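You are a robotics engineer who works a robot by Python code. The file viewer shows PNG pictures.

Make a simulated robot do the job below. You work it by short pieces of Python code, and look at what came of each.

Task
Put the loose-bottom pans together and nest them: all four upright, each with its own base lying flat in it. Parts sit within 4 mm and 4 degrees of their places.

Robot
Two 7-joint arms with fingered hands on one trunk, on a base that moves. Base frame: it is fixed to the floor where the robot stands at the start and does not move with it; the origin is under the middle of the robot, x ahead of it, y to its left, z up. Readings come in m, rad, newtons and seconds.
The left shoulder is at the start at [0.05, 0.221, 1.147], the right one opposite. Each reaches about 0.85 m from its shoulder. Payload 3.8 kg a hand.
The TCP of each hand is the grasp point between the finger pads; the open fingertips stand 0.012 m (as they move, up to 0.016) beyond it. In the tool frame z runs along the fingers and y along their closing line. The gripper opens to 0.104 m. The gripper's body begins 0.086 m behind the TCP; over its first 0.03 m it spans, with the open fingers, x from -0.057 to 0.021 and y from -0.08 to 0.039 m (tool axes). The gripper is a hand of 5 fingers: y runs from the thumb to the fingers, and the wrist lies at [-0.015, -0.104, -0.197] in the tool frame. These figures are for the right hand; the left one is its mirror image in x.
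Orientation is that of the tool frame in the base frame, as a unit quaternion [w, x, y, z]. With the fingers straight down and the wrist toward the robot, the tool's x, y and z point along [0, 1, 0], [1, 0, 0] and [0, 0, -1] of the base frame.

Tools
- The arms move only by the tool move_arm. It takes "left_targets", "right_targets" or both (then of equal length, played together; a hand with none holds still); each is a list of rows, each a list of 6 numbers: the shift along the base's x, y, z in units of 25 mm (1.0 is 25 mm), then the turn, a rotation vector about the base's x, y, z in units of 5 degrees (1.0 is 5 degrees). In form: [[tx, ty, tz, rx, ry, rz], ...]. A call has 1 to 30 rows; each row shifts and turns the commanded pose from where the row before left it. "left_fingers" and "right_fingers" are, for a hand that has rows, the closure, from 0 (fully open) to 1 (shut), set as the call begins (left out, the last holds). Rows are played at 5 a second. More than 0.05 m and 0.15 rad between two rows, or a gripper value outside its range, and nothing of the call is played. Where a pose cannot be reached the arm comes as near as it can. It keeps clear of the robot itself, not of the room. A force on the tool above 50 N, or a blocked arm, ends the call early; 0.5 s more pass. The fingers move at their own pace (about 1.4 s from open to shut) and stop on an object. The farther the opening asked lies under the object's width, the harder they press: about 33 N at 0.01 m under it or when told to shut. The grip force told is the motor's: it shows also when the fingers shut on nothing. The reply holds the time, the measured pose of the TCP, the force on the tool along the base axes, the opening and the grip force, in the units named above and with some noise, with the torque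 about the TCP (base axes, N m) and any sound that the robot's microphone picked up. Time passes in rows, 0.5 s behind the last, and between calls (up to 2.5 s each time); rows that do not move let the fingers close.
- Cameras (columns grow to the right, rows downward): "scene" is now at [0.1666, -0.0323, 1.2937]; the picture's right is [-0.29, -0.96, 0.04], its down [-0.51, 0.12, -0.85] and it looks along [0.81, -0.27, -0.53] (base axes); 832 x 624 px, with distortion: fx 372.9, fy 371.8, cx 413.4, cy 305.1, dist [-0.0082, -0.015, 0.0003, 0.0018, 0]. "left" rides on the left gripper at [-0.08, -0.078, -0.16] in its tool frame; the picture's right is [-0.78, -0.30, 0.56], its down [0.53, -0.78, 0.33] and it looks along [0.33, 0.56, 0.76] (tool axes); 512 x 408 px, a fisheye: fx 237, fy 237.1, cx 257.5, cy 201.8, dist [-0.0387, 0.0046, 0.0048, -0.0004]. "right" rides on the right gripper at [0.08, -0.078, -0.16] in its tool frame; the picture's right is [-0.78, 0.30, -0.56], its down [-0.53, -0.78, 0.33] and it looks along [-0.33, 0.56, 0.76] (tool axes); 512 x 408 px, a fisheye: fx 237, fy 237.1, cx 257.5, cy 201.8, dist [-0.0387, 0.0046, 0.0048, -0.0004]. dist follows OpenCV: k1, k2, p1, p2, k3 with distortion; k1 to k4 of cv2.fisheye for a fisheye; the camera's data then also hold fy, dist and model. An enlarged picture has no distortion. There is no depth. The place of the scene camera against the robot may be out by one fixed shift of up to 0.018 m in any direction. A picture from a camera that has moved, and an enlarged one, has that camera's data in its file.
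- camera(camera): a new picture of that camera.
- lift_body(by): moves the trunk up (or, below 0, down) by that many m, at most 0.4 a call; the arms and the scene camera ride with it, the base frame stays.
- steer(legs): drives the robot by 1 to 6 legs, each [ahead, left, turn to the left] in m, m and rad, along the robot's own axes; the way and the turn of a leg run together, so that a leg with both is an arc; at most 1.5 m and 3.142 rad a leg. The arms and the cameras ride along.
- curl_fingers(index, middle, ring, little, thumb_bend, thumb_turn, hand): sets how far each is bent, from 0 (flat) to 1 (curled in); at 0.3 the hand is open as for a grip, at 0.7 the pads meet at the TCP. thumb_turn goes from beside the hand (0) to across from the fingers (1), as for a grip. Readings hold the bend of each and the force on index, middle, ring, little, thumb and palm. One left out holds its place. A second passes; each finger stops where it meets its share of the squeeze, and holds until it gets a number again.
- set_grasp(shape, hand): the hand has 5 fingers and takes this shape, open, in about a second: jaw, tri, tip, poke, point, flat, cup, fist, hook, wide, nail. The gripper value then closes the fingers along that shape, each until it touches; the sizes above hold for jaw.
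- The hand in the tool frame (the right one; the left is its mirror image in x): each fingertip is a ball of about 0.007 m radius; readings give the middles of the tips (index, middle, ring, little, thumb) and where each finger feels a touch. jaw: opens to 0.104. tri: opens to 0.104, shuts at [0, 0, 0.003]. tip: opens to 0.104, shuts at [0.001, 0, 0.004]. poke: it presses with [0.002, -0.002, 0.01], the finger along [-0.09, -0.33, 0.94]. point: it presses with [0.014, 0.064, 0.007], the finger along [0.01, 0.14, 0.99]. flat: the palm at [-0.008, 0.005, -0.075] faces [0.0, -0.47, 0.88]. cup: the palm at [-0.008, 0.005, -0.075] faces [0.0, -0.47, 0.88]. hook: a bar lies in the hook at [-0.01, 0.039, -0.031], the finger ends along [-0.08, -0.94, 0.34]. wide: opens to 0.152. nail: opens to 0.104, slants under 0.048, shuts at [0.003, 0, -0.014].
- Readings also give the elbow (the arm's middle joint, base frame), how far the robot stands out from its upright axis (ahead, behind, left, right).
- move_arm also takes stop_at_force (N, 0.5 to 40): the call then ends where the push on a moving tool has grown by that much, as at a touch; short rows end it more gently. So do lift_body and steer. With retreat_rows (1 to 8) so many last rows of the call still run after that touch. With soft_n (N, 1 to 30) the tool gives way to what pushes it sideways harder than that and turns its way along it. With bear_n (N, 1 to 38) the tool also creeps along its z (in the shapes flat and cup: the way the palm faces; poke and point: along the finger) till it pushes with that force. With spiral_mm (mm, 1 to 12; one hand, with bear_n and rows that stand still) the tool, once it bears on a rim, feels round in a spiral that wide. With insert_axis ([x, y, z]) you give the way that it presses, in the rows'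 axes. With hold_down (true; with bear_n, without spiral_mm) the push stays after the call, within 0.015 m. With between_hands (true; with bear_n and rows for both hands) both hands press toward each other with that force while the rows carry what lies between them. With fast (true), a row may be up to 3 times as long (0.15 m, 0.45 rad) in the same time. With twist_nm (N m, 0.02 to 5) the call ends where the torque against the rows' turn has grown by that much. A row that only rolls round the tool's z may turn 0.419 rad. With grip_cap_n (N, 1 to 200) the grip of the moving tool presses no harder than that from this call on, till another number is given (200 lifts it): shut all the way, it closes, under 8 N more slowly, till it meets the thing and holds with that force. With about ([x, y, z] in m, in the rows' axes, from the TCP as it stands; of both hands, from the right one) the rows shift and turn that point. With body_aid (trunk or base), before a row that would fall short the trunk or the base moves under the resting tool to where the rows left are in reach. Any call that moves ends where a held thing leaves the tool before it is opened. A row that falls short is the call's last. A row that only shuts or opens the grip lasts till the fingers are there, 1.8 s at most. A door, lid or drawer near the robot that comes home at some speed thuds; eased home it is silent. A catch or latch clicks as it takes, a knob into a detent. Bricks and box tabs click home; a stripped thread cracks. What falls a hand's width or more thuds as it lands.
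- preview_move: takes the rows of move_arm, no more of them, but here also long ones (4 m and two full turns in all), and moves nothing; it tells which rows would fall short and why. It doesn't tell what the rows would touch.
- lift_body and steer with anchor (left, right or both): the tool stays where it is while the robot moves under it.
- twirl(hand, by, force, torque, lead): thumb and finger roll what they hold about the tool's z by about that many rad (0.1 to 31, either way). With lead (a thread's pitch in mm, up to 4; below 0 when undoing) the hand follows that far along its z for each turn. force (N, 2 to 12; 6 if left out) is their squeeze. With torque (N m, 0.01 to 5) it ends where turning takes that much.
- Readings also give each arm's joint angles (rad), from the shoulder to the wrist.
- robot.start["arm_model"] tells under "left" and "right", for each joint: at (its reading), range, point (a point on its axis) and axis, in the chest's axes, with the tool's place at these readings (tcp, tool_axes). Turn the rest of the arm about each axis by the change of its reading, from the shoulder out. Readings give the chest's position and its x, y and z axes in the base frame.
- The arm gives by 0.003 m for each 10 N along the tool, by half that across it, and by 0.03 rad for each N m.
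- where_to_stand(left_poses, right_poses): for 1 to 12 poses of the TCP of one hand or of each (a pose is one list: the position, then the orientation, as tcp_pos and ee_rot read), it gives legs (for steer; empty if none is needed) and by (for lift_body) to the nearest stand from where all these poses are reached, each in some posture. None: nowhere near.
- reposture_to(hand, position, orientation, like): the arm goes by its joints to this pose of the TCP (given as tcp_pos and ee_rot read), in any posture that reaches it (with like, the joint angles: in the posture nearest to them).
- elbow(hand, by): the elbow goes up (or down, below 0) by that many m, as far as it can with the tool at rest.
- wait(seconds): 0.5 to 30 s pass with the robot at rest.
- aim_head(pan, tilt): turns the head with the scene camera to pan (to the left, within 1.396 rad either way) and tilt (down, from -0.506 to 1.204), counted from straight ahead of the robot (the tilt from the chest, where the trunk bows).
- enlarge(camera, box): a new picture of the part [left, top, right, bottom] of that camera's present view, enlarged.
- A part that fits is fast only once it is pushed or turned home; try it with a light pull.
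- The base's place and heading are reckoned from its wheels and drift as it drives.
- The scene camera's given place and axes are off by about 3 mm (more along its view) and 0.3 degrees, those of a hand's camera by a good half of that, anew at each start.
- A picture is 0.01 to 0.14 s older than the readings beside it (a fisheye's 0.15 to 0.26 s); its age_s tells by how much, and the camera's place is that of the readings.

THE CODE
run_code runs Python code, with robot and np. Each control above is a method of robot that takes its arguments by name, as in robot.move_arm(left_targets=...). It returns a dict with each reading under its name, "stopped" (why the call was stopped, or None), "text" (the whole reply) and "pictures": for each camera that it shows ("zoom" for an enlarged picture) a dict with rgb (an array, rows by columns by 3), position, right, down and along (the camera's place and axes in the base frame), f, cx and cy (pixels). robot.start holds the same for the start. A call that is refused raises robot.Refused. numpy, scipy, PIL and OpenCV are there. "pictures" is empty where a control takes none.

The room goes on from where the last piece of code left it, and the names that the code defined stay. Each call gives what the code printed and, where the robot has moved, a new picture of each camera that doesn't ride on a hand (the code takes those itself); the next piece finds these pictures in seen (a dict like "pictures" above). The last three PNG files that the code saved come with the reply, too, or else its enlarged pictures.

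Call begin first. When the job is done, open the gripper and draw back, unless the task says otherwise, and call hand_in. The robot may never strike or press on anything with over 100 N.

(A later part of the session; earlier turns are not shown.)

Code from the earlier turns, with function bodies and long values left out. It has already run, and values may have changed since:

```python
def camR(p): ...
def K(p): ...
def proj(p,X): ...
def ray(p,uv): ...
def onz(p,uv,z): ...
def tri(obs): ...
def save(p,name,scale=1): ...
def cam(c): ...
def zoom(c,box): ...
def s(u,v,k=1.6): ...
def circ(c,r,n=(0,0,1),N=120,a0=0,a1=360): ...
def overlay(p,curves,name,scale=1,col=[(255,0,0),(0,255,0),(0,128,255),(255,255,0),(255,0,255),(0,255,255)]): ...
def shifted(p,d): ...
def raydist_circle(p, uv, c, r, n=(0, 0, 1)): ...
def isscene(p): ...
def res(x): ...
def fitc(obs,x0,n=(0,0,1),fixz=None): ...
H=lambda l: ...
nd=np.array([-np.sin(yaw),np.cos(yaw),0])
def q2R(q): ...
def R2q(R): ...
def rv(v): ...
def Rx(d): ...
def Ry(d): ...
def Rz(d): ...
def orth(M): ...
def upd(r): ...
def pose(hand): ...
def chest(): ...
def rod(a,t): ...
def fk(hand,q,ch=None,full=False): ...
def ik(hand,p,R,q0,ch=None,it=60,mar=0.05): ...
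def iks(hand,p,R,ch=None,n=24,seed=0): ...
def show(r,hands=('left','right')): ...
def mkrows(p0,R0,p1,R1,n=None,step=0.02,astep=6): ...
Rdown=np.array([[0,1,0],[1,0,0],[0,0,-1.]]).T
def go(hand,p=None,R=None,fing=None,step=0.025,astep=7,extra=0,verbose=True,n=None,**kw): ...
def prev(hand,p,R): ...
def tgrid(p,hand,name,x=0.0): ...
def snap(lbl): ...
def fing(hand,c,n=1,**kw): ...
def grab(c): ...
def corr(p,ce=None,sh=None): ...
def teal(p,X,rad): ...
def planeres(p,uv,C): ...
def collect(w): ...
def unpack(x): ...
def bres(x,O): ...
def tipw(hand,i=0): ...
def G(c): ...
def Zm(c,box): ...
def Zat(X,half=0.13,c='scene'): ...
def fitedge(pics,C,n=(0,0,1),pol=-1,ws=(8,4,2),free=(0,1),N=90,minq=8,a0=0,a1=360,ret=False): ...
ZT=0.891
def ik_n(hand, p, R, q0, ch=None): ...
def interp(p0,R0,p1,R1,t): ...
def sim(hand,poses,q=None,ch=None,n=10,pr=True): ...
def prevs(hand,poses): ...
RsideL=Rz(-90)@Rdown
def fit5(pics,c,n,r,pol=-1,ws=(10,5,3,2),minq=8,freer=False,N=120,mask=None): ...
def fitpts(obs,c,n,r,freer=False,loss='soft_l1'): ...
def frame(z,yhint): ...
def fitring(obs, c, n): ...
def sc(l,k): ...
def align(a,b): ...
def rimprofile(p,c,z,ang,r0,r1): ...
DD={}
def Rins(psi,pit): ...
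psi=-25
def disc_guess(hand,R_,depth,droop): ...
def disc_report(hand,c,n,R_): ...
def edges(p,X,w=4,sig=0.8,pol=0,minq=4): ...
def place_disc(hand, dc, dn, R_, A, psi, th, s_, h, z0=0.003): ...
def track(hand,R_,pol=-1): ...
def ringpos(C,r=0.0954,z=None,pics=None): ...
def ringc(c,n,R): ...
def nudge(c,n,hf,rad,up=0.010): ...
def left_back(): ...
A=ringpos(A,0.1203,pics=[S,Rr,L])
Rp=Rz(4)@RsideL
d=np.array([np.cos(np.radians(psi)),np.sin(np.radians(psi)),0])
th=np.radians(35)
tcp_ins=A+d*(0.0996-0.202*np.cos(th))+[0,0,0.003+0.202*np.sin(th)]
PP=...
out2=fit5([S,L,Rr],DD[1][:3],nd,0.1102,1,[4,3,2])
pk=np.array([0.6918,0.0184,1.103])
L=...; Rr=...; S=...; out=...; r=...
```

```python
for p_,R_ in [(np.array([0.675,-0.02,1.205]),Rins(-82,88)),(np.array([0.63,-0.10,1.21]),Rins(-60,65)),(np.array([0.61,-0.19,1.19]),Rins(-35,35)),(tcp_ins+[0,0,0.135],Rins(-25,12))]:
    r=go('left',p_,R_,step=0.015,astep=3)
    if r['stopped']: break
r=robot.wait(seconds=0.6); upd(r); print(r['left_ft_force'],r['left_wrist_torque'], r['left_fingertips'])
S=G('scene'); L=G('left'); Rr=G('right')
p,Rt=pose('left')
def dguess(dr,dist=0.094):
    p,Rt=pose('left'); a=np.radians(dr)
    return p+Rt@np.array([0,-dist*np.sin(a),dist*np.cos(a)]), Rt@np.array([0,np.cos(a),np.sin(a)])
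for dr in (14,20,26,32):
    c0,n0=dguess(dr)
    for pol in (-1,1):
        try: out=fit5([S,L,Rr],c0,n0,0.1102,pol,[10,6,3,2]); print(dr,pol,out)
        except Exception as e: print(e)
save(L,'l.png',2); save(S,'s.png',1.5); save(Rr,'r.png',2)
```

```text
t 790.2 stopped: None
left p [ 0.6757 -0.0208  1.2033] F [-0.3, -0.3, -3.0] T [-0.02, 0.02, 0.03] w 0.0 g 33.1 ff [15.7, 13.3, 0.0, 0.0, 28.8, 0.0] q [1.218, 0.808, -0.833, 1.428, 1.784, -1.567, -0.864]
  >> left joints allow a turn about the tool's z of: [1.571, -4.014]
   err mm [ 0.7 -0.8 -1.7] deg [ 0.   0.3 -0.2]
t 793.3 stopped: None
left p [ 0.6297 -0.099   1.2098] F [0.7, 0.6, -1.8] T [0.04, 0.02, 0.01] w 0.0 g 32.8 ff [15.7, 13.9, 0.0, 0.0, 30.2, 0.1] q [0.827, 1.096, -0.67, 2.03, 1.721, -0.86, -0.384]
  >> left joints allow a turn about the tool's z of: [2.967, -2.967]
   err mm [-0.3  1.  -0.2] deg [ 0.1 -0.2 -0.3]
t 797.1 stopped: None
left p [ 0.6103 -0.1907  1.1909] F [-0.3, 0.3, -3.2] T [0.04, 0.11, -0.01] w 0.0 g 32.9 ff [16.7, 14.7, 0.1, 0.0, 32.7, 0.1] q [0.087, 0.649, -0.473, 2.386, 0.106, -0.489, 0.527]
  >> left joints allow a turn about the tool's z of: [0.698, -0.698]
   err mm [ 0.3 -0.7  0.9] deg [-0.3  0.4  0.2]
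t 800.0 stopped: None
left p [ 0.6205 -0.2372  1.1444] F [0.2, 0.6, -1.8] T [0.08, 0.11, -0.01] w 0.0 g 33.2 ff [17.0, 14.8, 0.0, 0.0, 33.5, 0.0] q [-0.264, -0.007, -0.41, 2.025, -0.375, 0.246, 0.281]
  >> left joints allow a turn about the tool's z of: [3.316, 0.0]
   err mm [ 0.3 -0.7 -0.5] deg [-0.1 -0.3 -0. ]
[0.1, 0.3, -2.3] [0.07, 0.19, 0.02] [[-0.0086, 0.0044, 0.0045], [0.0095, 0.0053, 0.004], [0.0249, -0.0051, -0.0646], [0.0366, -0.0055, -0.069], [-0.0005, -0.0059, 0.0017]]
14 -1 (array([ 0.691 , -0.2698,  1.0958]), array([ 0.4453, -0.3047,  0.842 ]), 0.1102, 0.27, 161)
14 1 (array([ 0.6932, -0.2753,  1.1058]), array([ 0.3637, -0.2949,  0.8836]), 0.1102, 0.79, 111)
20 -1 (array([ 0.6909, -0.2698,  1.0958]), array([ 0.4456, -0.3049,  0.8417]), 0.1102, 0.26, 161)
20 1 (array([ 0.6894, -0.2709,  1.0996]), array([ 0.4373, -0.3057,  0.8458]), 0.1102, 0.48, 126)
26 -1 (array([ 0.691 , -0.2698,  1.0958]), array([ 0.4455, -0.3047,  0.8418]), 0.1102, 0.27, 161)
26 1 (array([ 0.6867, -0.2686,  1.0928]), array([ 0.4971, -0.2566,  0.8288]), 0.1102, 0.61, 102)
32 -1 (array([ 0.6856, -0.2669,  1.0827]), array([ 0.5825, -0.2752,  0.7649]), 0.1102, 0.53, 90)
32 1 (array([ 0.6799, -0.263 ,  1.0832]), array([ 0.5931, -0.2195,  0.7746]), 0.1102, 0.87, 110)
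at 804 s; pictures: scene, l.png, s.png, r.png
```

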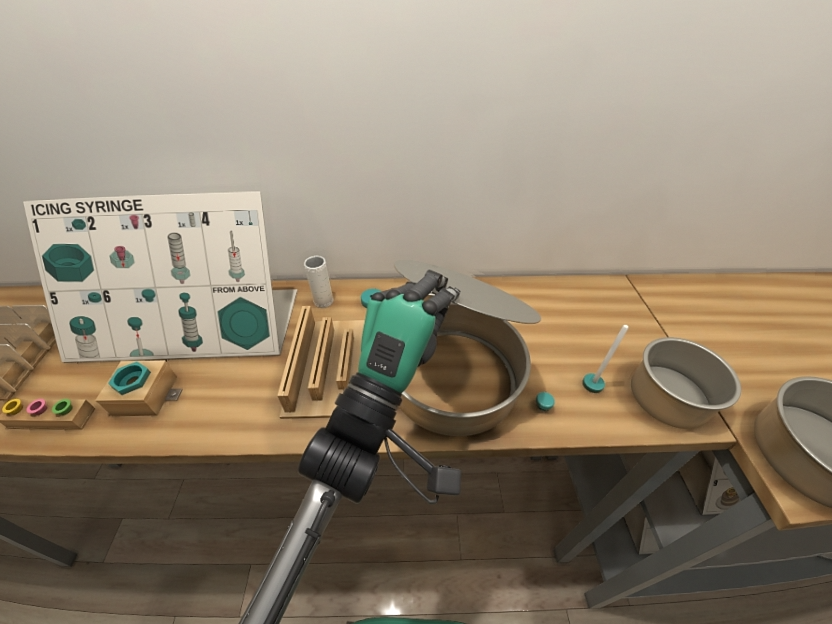

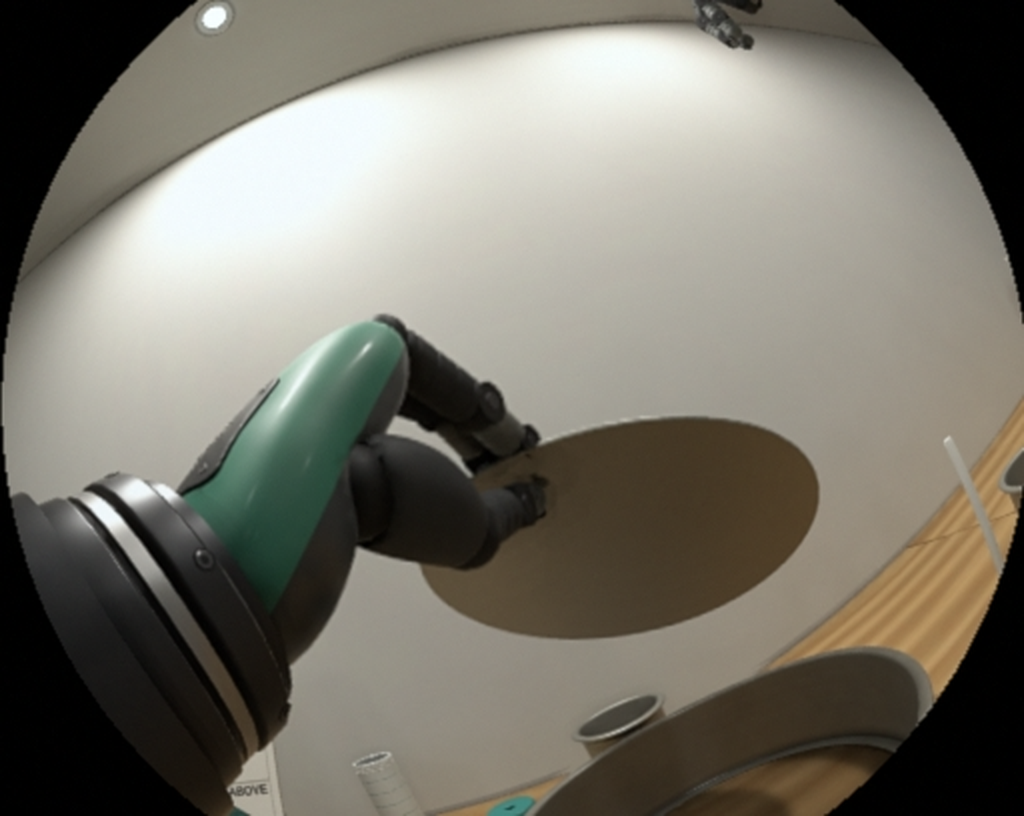

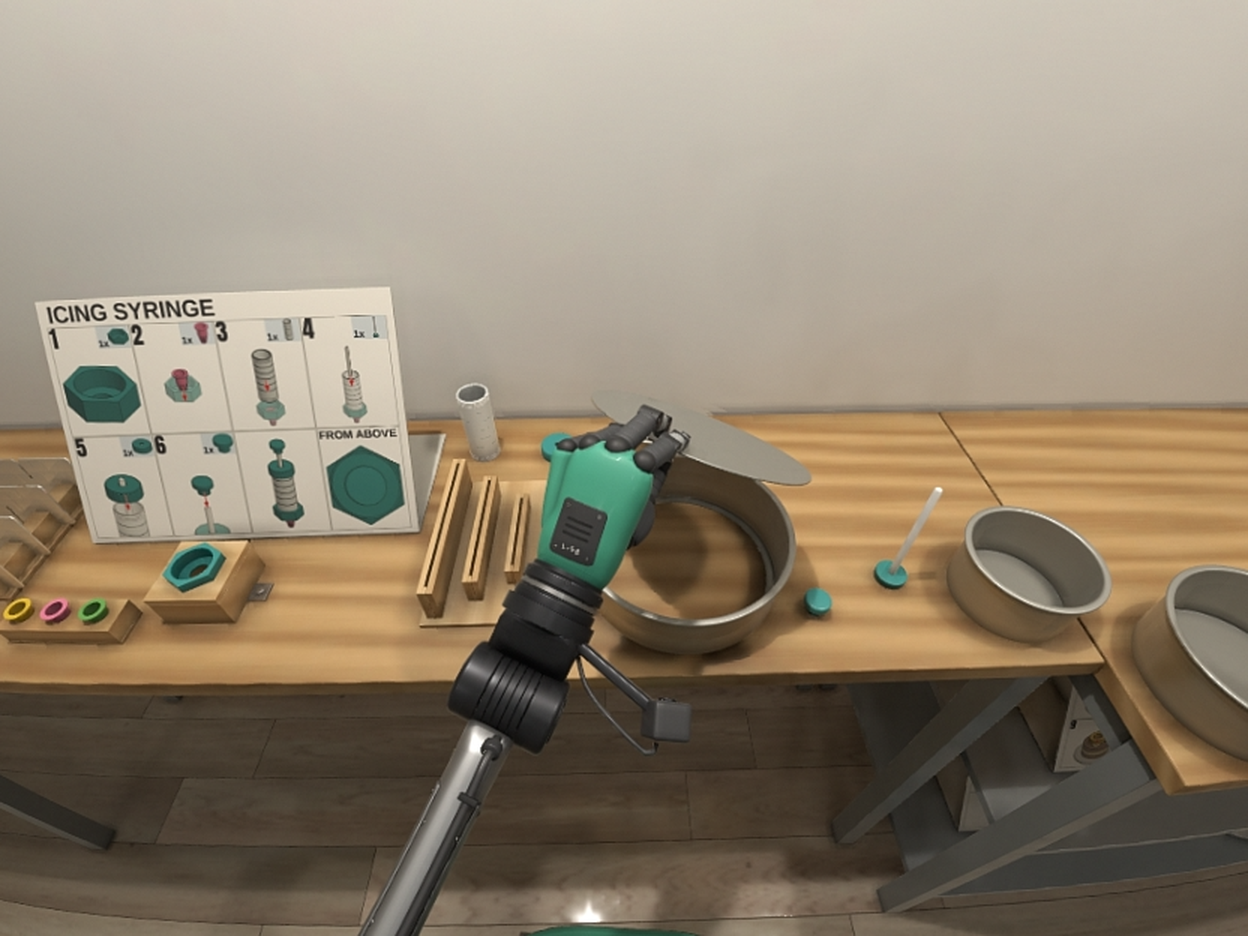

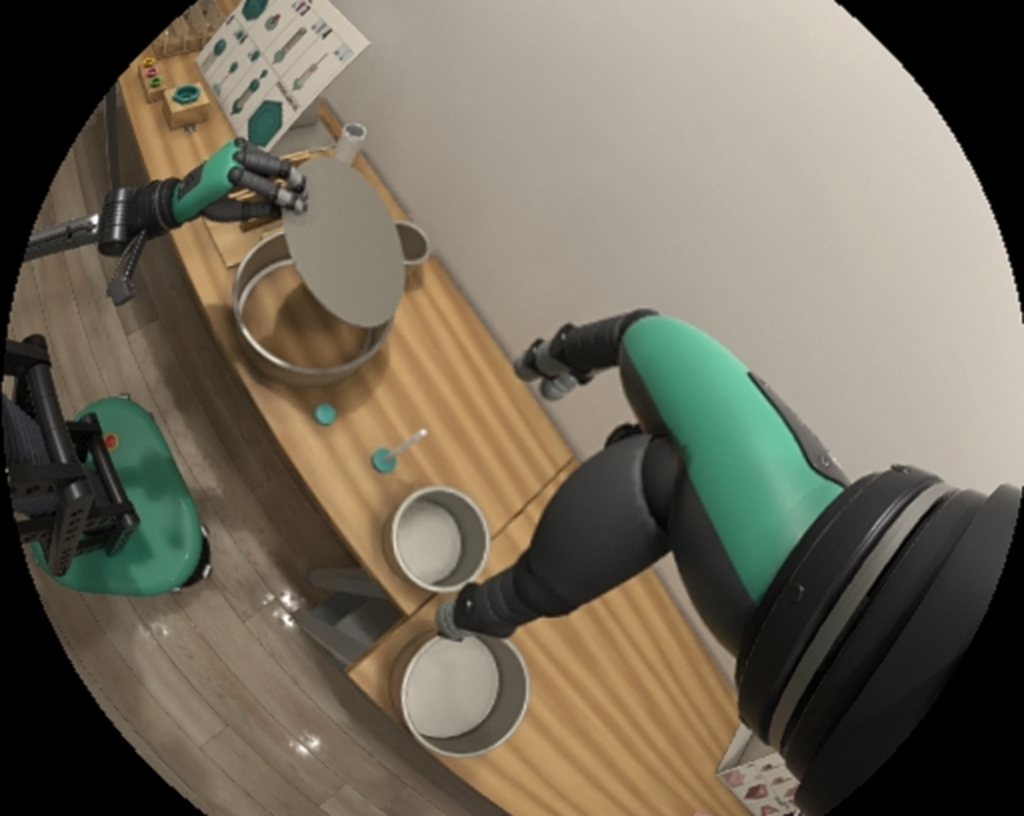

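```python
c=np.array([0.691,-0.2698,1.0958]); n=np.array([0.4455,-0.3047,0.8418]); n/=np.linalg.norm(n)
p,Rt=pose('left'); dc=Rt.T@(c-p); dn=Rt.T@n; print(dc,dn)
r=go('right',np.array([0.66,-0.50,1.22]),Rz(50)@Rdown,step=0.025)
RD=0.1102
def dpose(A,hd,th,e,zfar):
    p,Rt=pose('left')
    d=np.array([np.cos(np.radians(hd)),np.sin(np.radians(hd)),0]); t=np.radians(th)
    nt=d*np.sin(t)+np.array([0,0,np.cos(t)])
    Rn=align(Rt@dn,nt)@Rt
    ct=np.array([A[0],A[1],ZT+zfar+RD*np.sin(t)])+e*d
    return ct-Rn@dc,Rn
def dmeas(pics=None,A0=None):
    robot.wait(seconds=0.5)
    if pics is None: pics=[G('scene'),G('left'),G('right')]
    p,Rt=pose('left')
    out=fit5(pics,p+Rt@dc,Rt@dn,RD,-1,[5,3,2]); c,n=out[:2]
    Ar=ringpos(A,0.1203,pics=pics)
    hd=np.degrees(np.arctan2(n[1],n[0])); th=np.degrees(np.arccos(n[2]))
    d=np.array([np.cos(np.radians(hd)),np.sin(np.radians(hd)),0]); lt=np.array([-d[1],d[0],0])
    print('fit',out[3:], 'c',c,'tilt %.1f hd %.1f'%(th,hd),'e %.1f lat %.1f far r %.1f far z %.1f'%(1e3*(c-Ar)@d,1e3*(c-Ar)@lt,1e3*((c-Ar)@d+RD*n[2]),1e3*(c[2]-ZT-RD*np.sin(np.radians(th)))))
    print('in tool',Rt.T@(c-p),Rt.T@n)
    return c,n,Ar,pics
p_,R_=dpose(A,-34,33,0.003,0.07)
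r=go('left',p_,R_,step=0.01)
c,n,Ar,pics=dmeas()
overlay(pics[2],[circ(c,RD,n),circ(Ar+[0,0,0.075],0.1203,[0,0,1])],'r.png',2)
overlay(pics[1],[circ(c,RD,n),circ(Ar+[0,0,0.075],0.1203,[0,0,1])],'l.png',2)
```

```text
[ 0.0006 -0.032   0.0859] [-0.0868  0.9325  0.3505]
t 808.0 stopped: None
right p [ 0.6597 -0.5008  1.2215] F [0.2, -0.1, -0.5] T [0.01, 0.0, 0.0] w 0.0944 g 0.1 ff [0.1, 0.0, 0.1, 0.0, 0.0, 0.0] q [0.901, 0.976, -0.405, 1.703, 1.496, -1.559, -0.386]
  >> right joints allow a turn about the tool's z of: [3.491, -1.92]
   err mm [-0.3 -0.8  1.5] deg [-0.1 -0.2 -0.1]
t 811.1 stopped: None
left p [ 0.6133 -0.2315  1.0719] F [-0.7, 1.2, -1.0] T [0.04, 0.17, -0.02] w 0.0 g 32.5 ff [17.9, 15.4, 0.0, 0.0, 35.1, 0.1] q [-0.307, -0.03, -0.358, 1.836, -0.351, 0.466, 0.236]
  >> left joints allow a turn about the tool's z of: [1.571, 0.0]
   err mm [1.2 2.4 1.6] deg [ 0.1  0.1 -0.3]
ring [ 0.677  -0.2658  0.966   0.1203] 0.36 87
fit (0.3, 143) c [ 0.6824 -0.266   1.0197] tilt 33.3 hd -33.6 e 4.6 lat 2.8 far r 96.7 far z 68.3
in tool [-0.0018 -0.0346  0.0865] [-0.0808  0.9321  0.353 ]
at 815 s; pictures: scene, r.png, l.png
```

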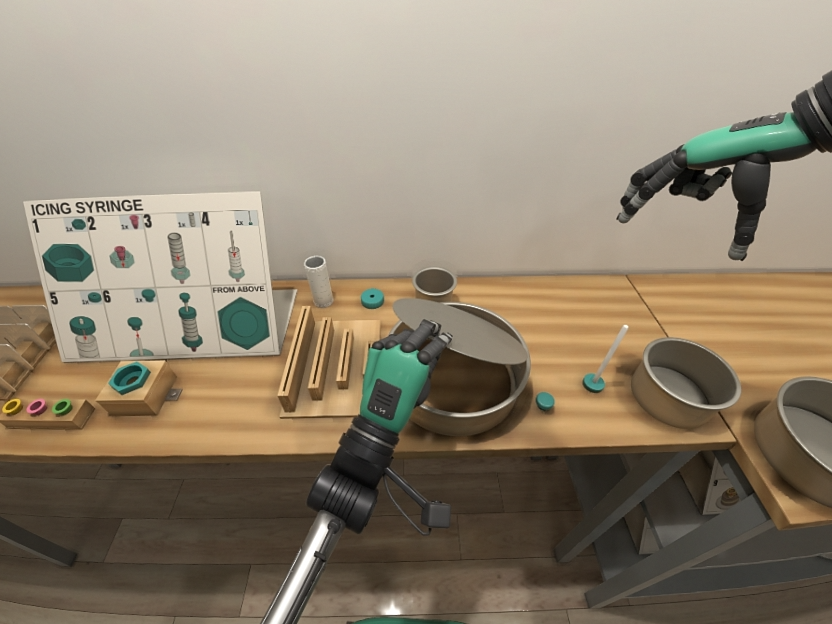

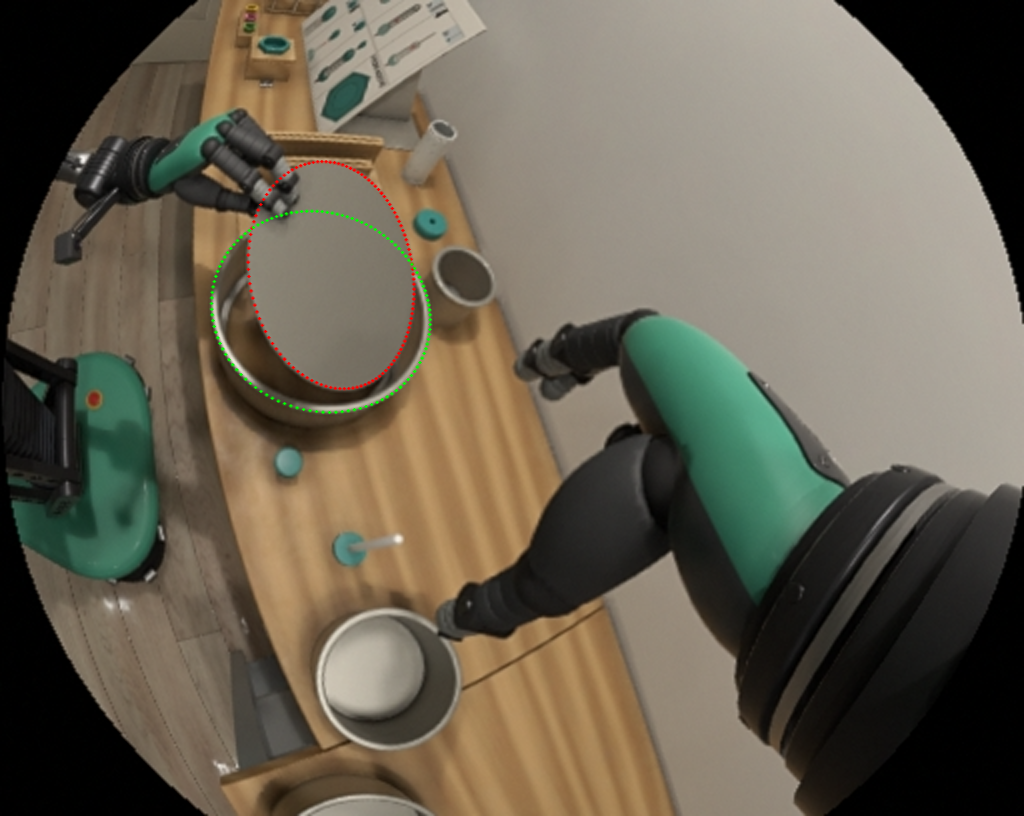

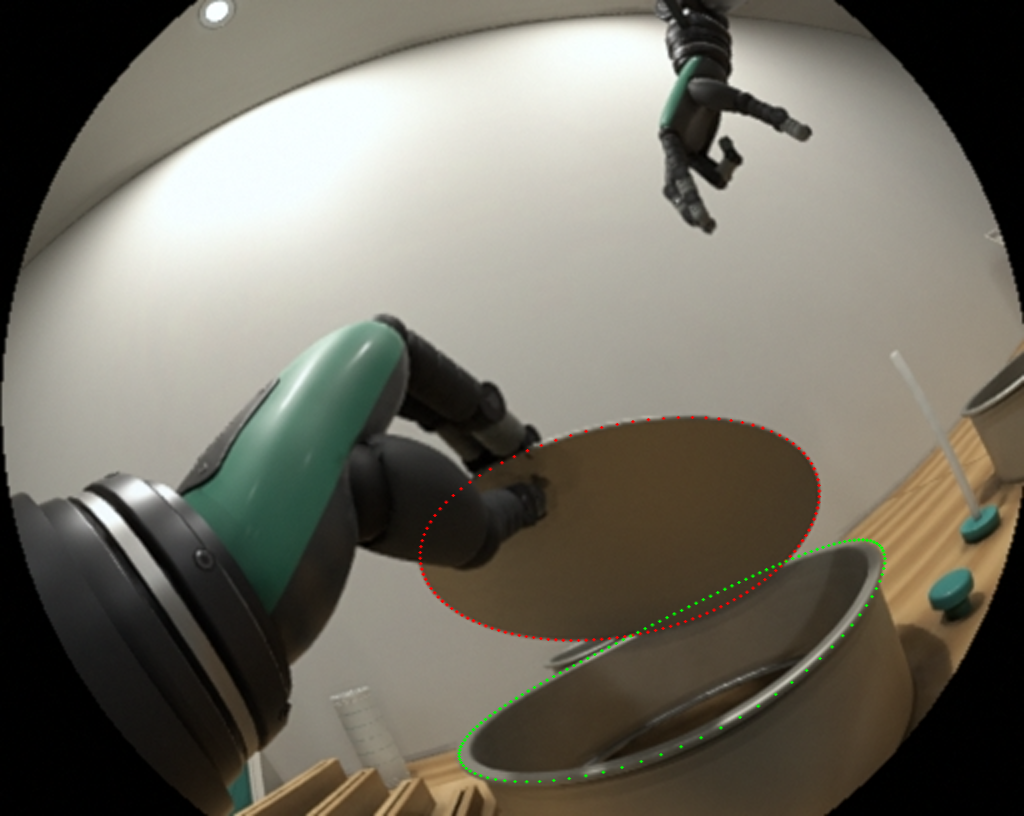

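```python
hd=-33.6
d=np.array([np.cos(np.radians(hd)),np.sin(np.radians(hd)),0]); lt=np.array([-d[1],d[0],0])
p,Rt=pose('left')
r=go('left',p-0.0015*lt+0.002*d+[0,0,-0.057],Rt,step=0.003,stop_at_force=4)
c,n,Ar,pics=dmeas()
overlay(pics[2],[circ(c,RD,n),circ(Ar+[0,0,0.075],0.1203,[0,0,1])],'r.png',2)
overlay(pics[1],[circ(c,RD,n),circ(Ar+[0,0,0.075],0.1203,[0,0,1])],'l.png',2)
u=proj(pics[2],np.array([Ar+[0,0,0.03]]))[0]; print(u)
z=robot.enlarge(camera='right',box=[int(u[0]-75),int(u[1]-75),int(u[0]+75),int(u[1]+75)])
from PIL import Image
Image.fromarray(z['pictures']['zoom']['rgb']).save('z.png')
```

```text
t 821.0 stopped: None
left p [ 0.6129 -0.2345  1.0132] F [0.6, 0.4, -2.3] T [0.06, 0.13, 0.03] w 0.0 g 33.3 ff [17.9, 15.7, 0.0, 0.0, 35.4, 0.0] q [-0.269, -0.03, -0.351, 1.632, -0.257, 0.627, 0.145]
  >> left joints allow a turn about the tool's z of: [1.571, 0.0]
   err mm [-1.2 -0.6 -1.7] deg [0. 0. 0.]
ring [ 0.68   -0.2637  0.966   0.1203] 0.36 106
fit (0.58, 129) c [ 0.6829 -0.2663  0.9657] tilt 32.3 hd -32.4 e 3.9 lat -0.6 far r 97.0 far z 15.8
in tool [ 0.0011 -0.0301  0.0852] [-0.0671  0.9383  0.3393]
[158.6191 158.9508]
at 827 s; pictures: scene, r.png, l.png, z.png
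```

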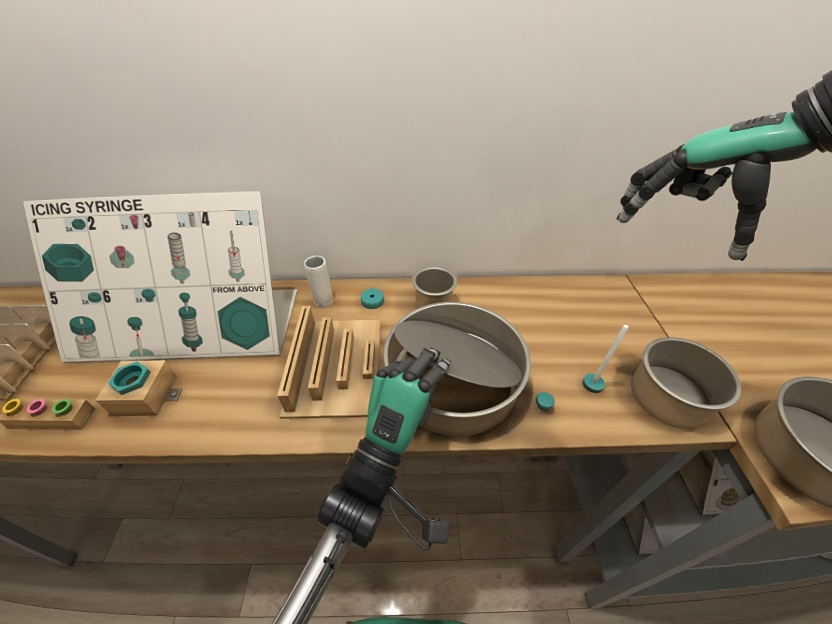

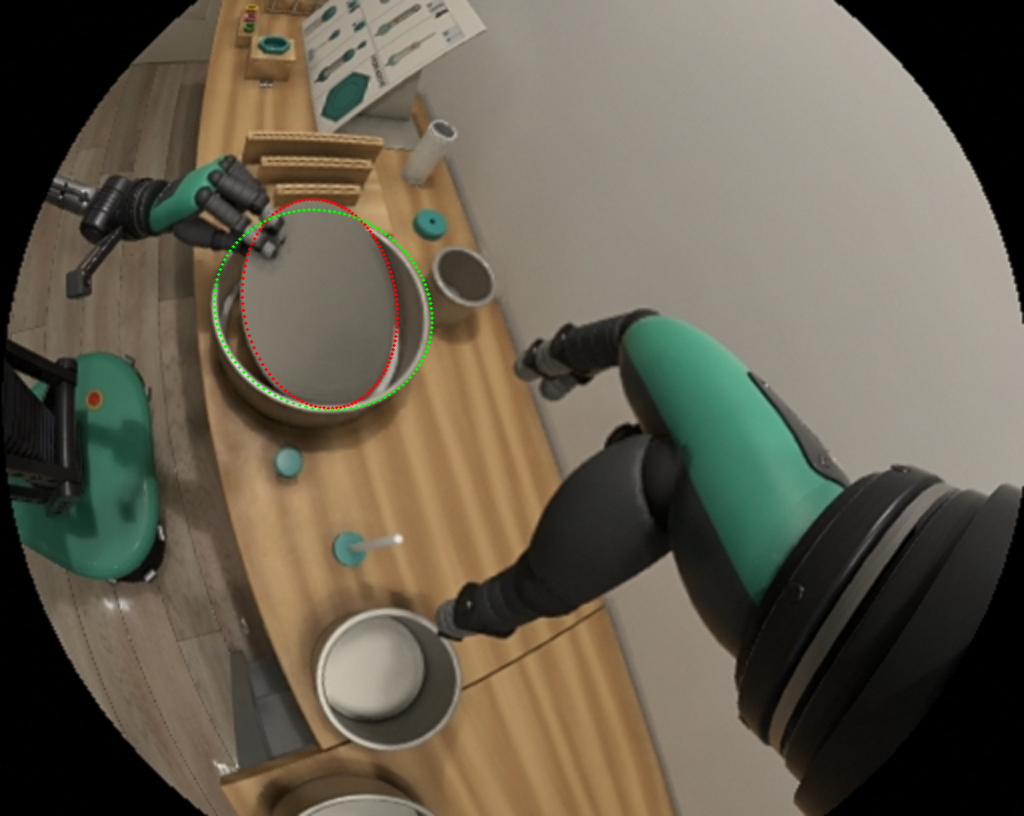

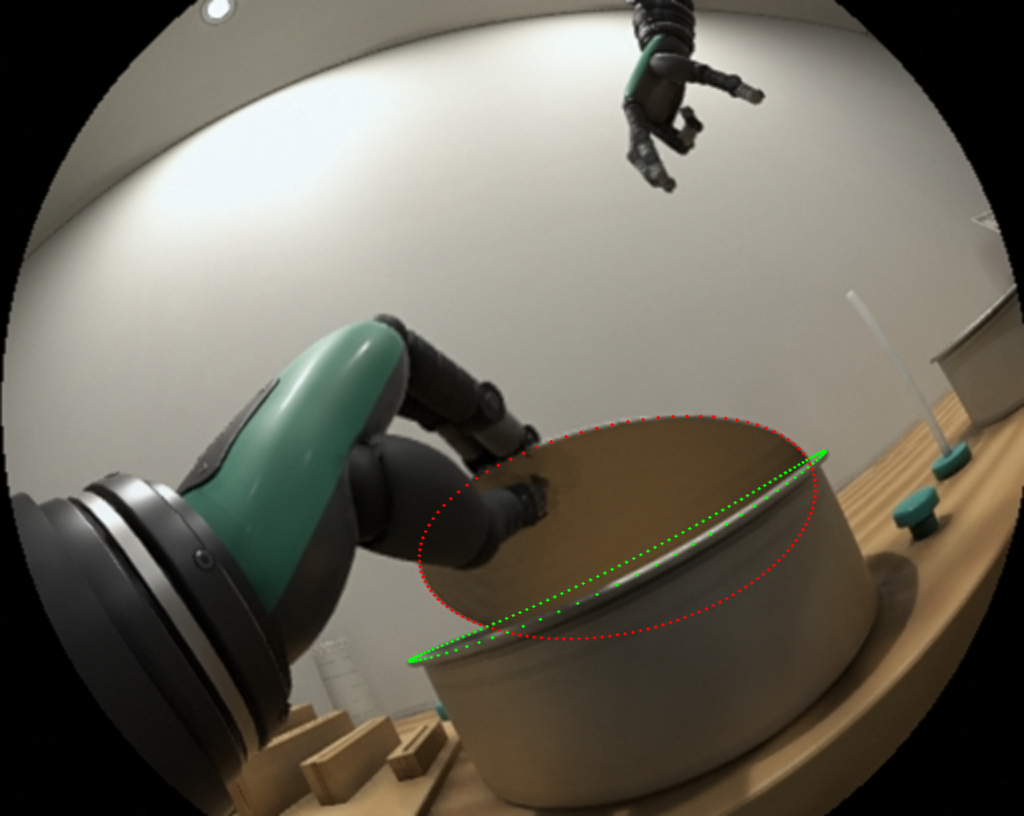

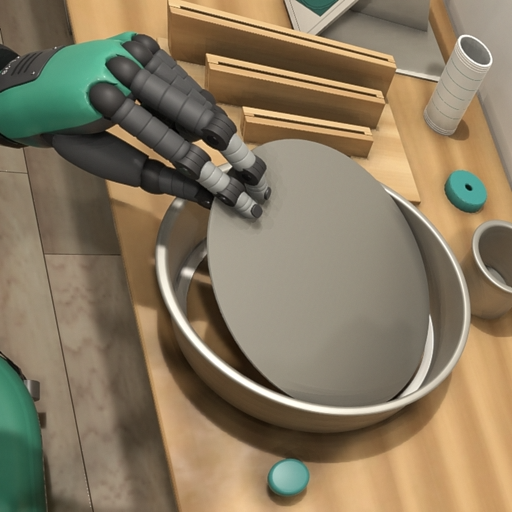

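```python
def zcam(cam,X,half,name):
    P=G(cam)
    u=proj(P,np.array([X]))[0]
    z=robot.enlarge(camera=cam,box=[int(u[0]-half),int(u[1]-half),int(u[0]+half),int(u[1]+half)])
    im=Image.fromarray(z['pictures']['zoom']['rgb']); im=im.resize((int(im.width*1.6),int(im.height*1.6)),Image.LANCZOS); im.save(name)
    return z['pictures']['zoom']
p,Rt=pose('left')
r=go('left',p+0.009*d+[0,0,-0.003],Rt,step=0.0015,stop_at_force=3)
c,n,Ar,pics=dmeas()
zcam('right',Ar+0.09*d+[0,0,0.02],42,'z.png')
zcam('scene',Ar+0.06*d+[0,0,0.02],70,'z2.png');
```

```text
t 830.5 stopped: None
left p [ 0.6202 -0.2378  1.0127] F [-0.9, 0.7, -0.4] T [0.1, 0.17, -0.02] w 0.0 g 33.0 ff [18.2, 16.4, 0.1, 0.1, 36.5, 0.0] q [-0.229, -0.014, -0.382, 1.597, -0.183, 0.623, 0.089]
  >> left joints allow a turn about the tool's z of: [1.571, 0.0]
   err mm [-0.2  1.7  2.5] deg [ 0.  -0.1  0.1]
ring [ 0.6809 -0.2643  0.966   0.1203] 0.44 108
fit (0.68, 137) c [ 0.6868 -0.2675  0.9679] tilt 29.2 hd -34.9 e 6.7 lat 0.8 far r 102.9 far z 23.1
in tool [ 0.0014 -0.0284  0.0808] [-0.0816  0.9546  0.2864]
at 839 s; pictures: scene, z.png, z2.png
```

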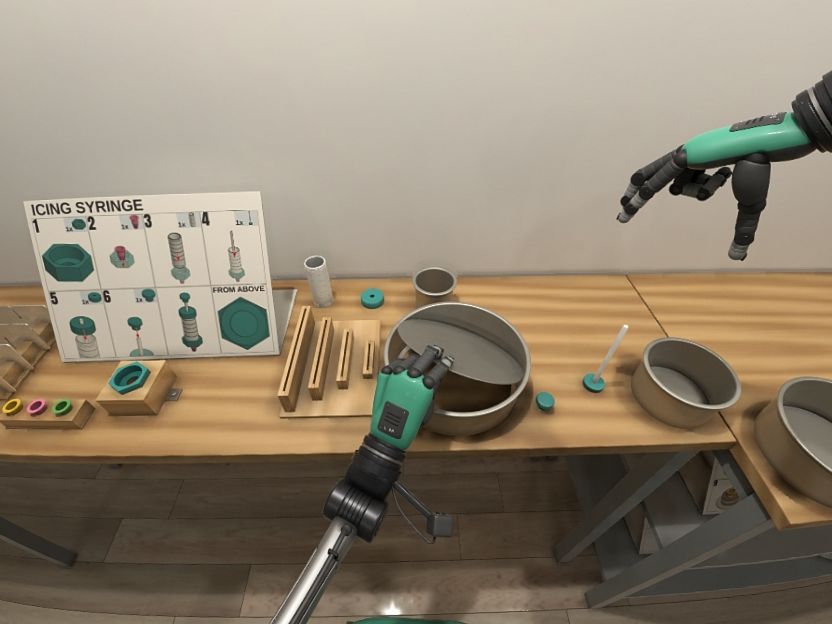

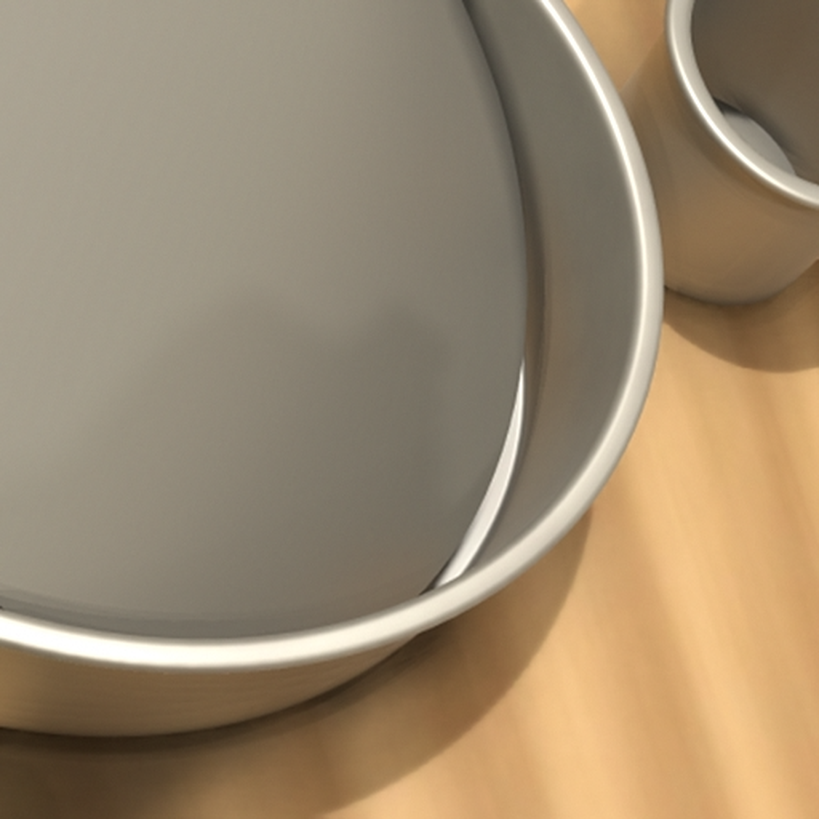

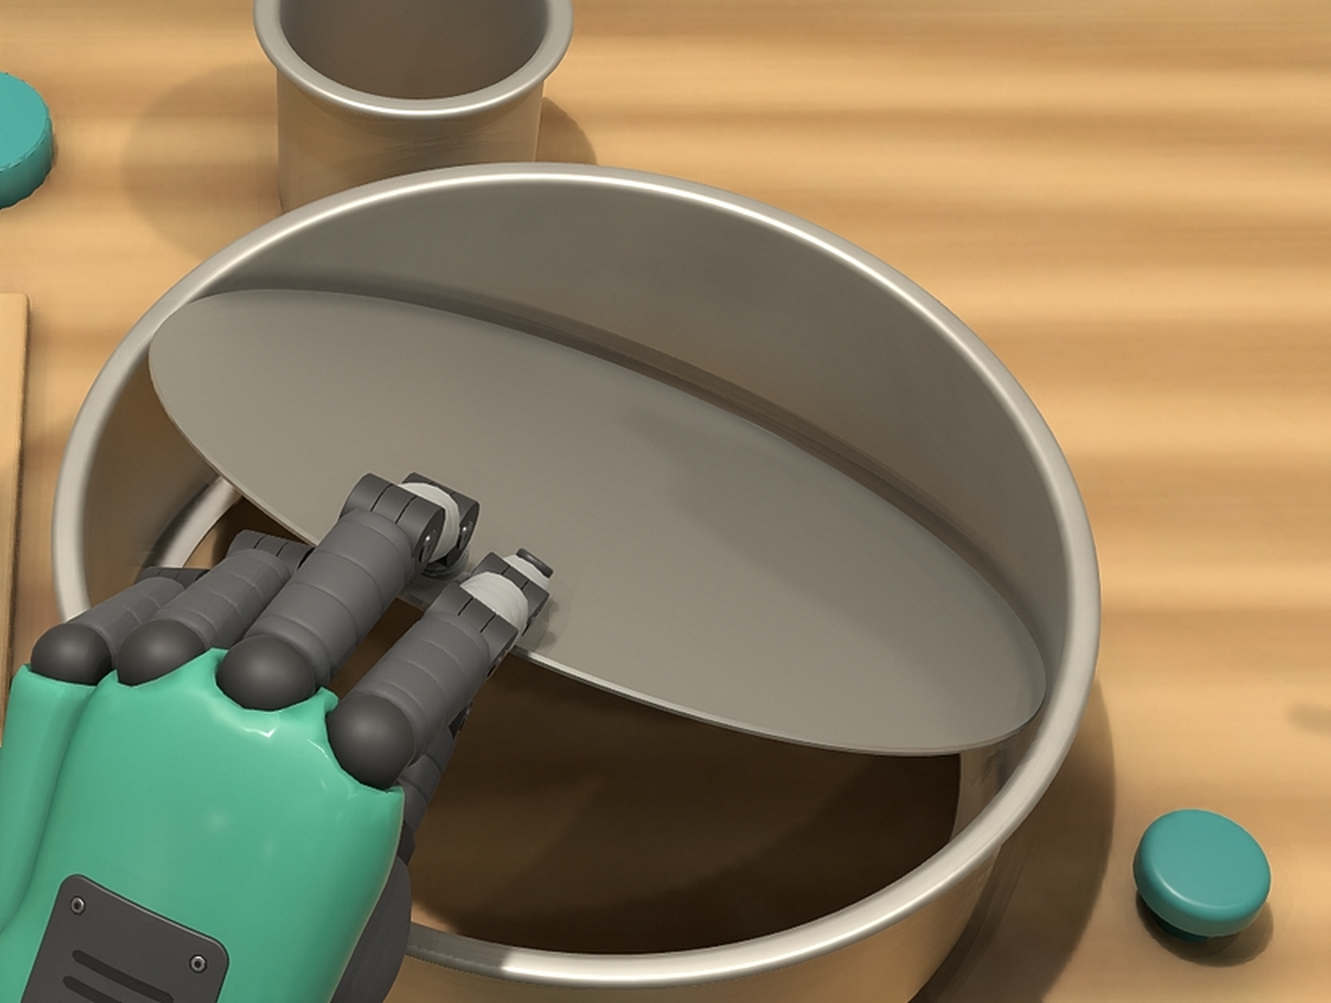

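```python
p,Rt=pose('left')
cm=p+Rt@dc; nm=Rt@dn
Z=Zat(Ar+[0,0,0.06],95)
L=G('left'); Rr=G('right')
for pol in (-1,1):
    for pcs in ([Z,L,Rr],[Z,L]):
        out=fit5(pcs,cm,nm,RD,pol,[8,4,2]); c,n=out[:2]
        print(pol,len(pcs),out[3:],c,'tilt %.1f'%np.degrees(np.arccos(n[2])),'hd %.1f'%np.degrees(np.arctan2(n[1],n[0])),'e',(c-Ar)@d,'farz',c[2]-ZT-RD*np.hypot(n[0],n[1]))
print(cm,nm)
overlay(Z,[circ(cm,RD,nm),circ(Ar+[0,0,0.075],0.1203,[0,0,1])],'z.png',1.4)
overlay(L,[circ(cm,RD,nm),circ(Ar+[0,0,0.075],0.1203,[0,0,1])],'l.png',2)
overlay(Rr,[circ(cm,RD,nm),circ(Ar+[0,0,0.075],0.1203,[0,0,1])],'r.png',2)
```

```text
-1 3 (0.55, 137) [ 0.6906 -0.2699  0.9667] tilt 30.2 hd -34.0 e 0.011119426911785617 farz 0.020207379172970608
-1 2 (0.43, 106) [ 0.6956 -0.2708  0.9655] tilt 31.7 hd -31.5 e 0.015808669538727727 farz 0.016584427541808743
1 3 (0.57, 193) [ 0.6907 -0.2715  0.9641] tilt 32.7 hd -32.9 e 0.012181806721538502 farz 0.013504379752451681
1 2 (0.46, 116) [ 0.6905 -0.2712  0.9647] tilt 32.9 hd -32.9 e 0.011838854265261203 farz 0.013897349113726393
[ 0.6904 -0.2701  0.9633] [ 0.4511 -0.3085  0.8375]
at 843 s; pictures: z.png, l.png, r.png
```

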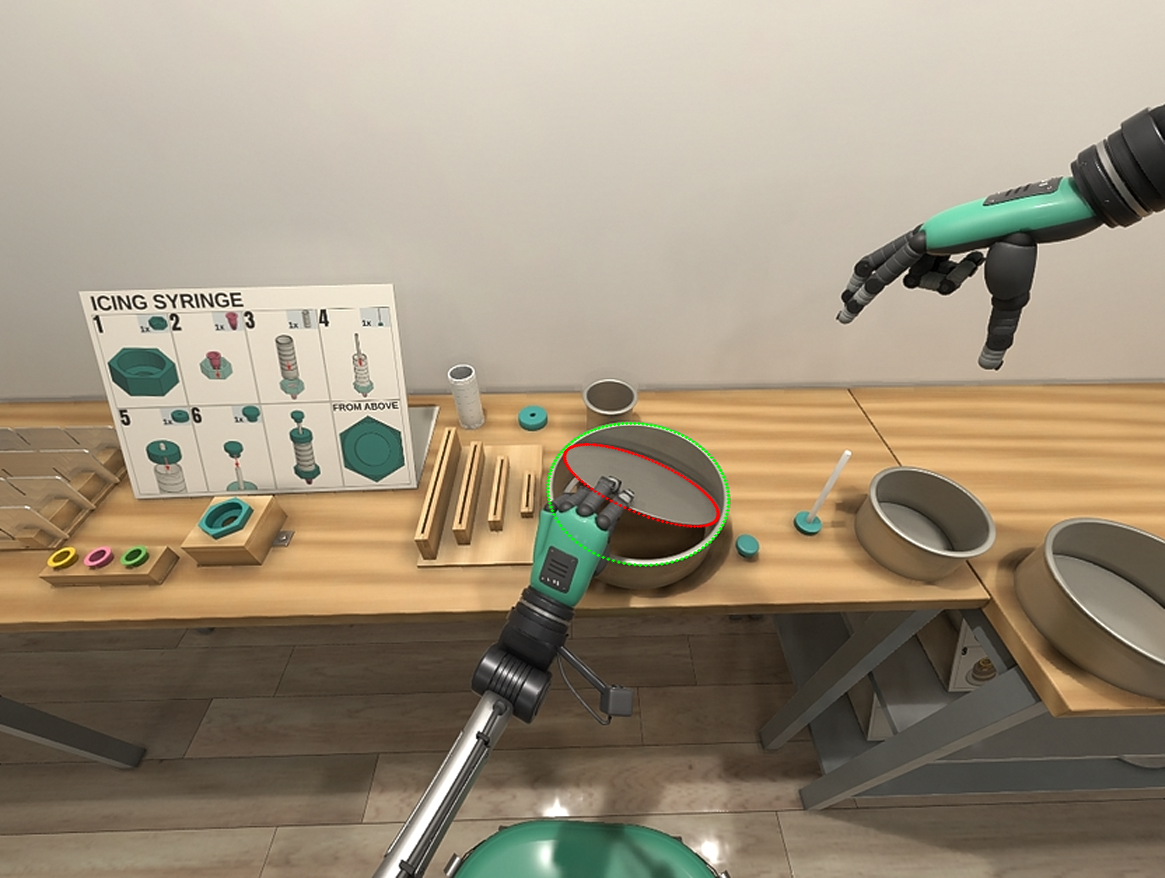

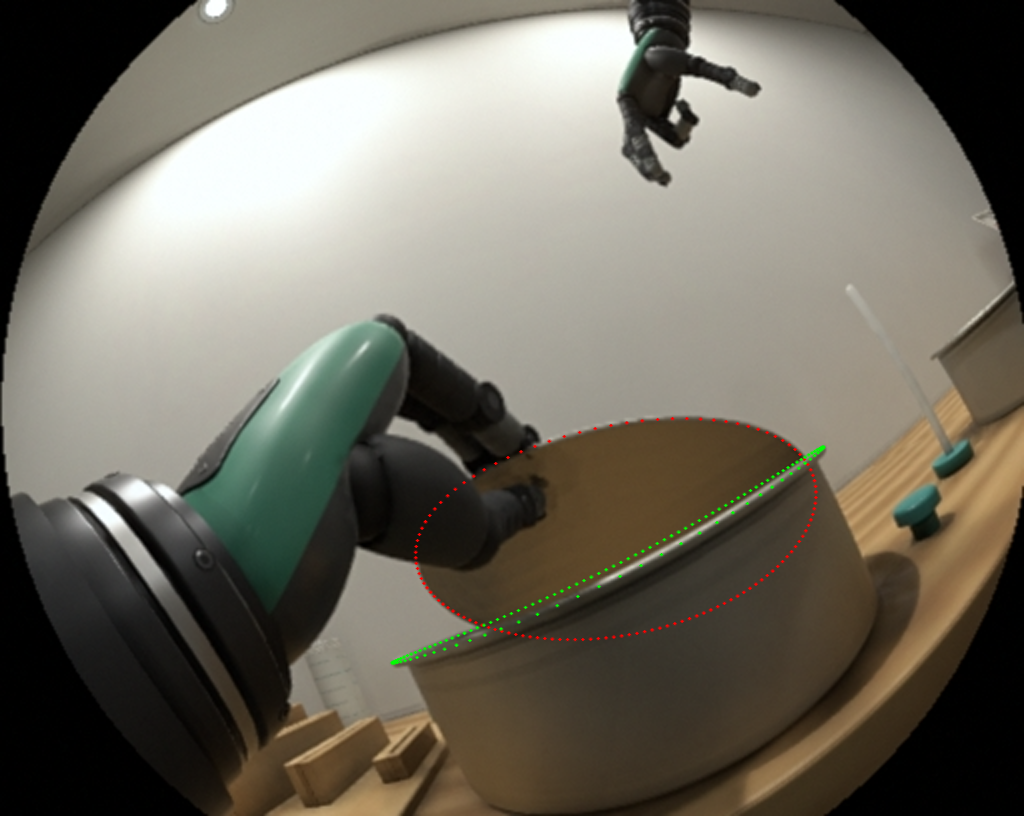

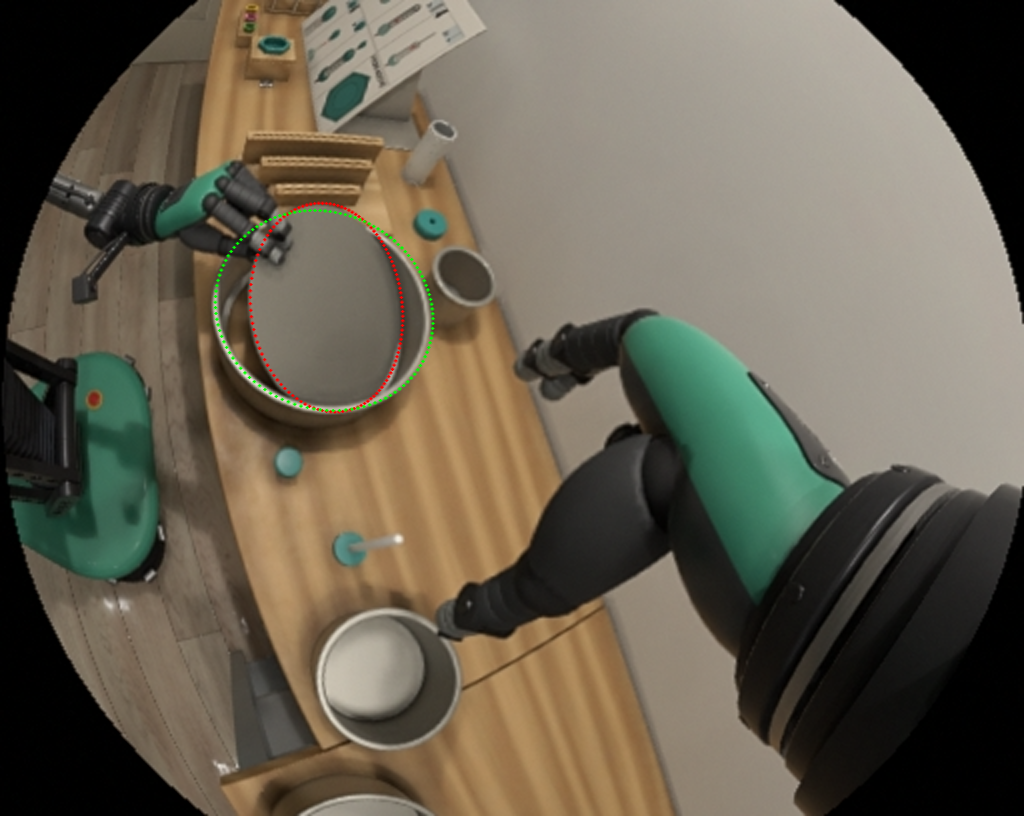

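```python
p,Rt=pose('left')
r=go('left',p+0.001*d+[0,0,-0.013],Rt,step=0.0015,stop_at_force=4)
r=robot.wait(seconds=0.6); upd(r); print(r['left_ft_force'],r['left_wrist_torque'])
zcam('right',Ar+0.09*d+[0,0,0.02],42,'z.png')
p,Rt=pose('left')
from scipy.spatial.transform import Rotation as Rot
ax=np.array([np.sin(np.radians(25)),np.cos(np.radians(25)),0])
Rn=Rot.from_rotvec(ax*np.radians(14)).as_matrix()@Rt
print(Rn[:,2])
r=go('left',p-0.003*d+[0,0,-0.011],Rn,step=0.001,astep=1.2,stop_at_force=5)
r=robot.wait(seconds=0.6); upd(r); print(r['left_ft_force'],r['left_wrist_torque'],r['left_finger forces'])
zcam('right',Ar+0.09*d+[0,0,0.02],42,'z2.png')
L=G('left'); Rr=G('right'); Z=Zat(Ar+[0,0,0.06],0.15)
p,Rt=pose('left')
t=np.radians(29.5); n0=d*np.sin(t)+[0,0,np.cos(t)]; c0=Ar+0.011*d+[0,0,0.003+RD*np.sin(t)]
Ar=ringpos(Ar,0.1203,pics=[Z,L,Rr])
for pol in (-1,1):
    out=fit5([Z,L,Rr],c0,n0,RD,pol,[8,4,2]); c,n=out[:2]
    print(pol,out[3:],c,'tilt %.1f'%np.degrees(np.arccos(n[2])),'hd %.1f'%np.degrees(np.arctan2(n[1],n[0])),'e',(c-Ar)@d,'farz',c[2]-ZT-RD*np.hypot(n[0],n[1]))
overlay(L,[circ(c,RD,n),circ(Ar+[0,0,0.075],0.1203,[0,0,1])],'l.png',2)
```

```text
t 847.2 stopped: None
left p [ 0.6194 -0.2389  0.9994] F [-0.5, -0.3, -1.7] T [0.0, 0.07, -0.01] w 0.0 g 33.1 ff [16.9, 16.1, 0.0, 0.0, 34.3, 0.0] q [-0.213, -0.021, -0.377, 1.539, -0.18, 0.667, 0.084]
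  >> left joints allow a turn about the tool's z of: [1.745, 0.0]
   err mm [-1.6 -0.5 -0.3] deg [-0.1 -0.1  0. ]
[0.1, -0.3, -1.9] [0.03, 0.07, -0.02]
[ 0.814  -0.3811 -0.4384]
t 853.5 stopped: None
left p [ 0.617  -0.2383  0.9889] F [-1.7, -0.5, -1.5] T [0.0, 0.01, -0.05] w 0.0 g 33.5 ff [17.1, 14.1, 0.0, 0.1, 32.4, 0.0] q [-0.272, 0.028, -0.407, 1.738, -0.195, 0.293, 0.112]
  >> left joints allow a turn about the tool's z of: [2.443, 0.0]
   err mm [-1.  -0.5  0.6] deg [0.1 0.1 0.1]
[-1.1, 0.7, -0.8] [-0.01, 0.0, 0.02] [17.5, 14.0, 0.0, 0.1, 32.5, 0.1]
ring [ 0.6815 -0.2686  0.966   0.1203] 0.42 151
-1 (0.87, 139) [ 0.6839 -0.27    0.9508] tilt 24.7 hd -30.0 e 0.0027167784502126376 farz 0.013788258091043504
1 (0.76, 227) [ 0.6915 -0.2716  0.9484] tilt 26.8 hd -25.4 e 0.009932957113855154 farz 0.007712265068837855
at 860 s; pictures: scene, z.png, z2.png, l.png
```

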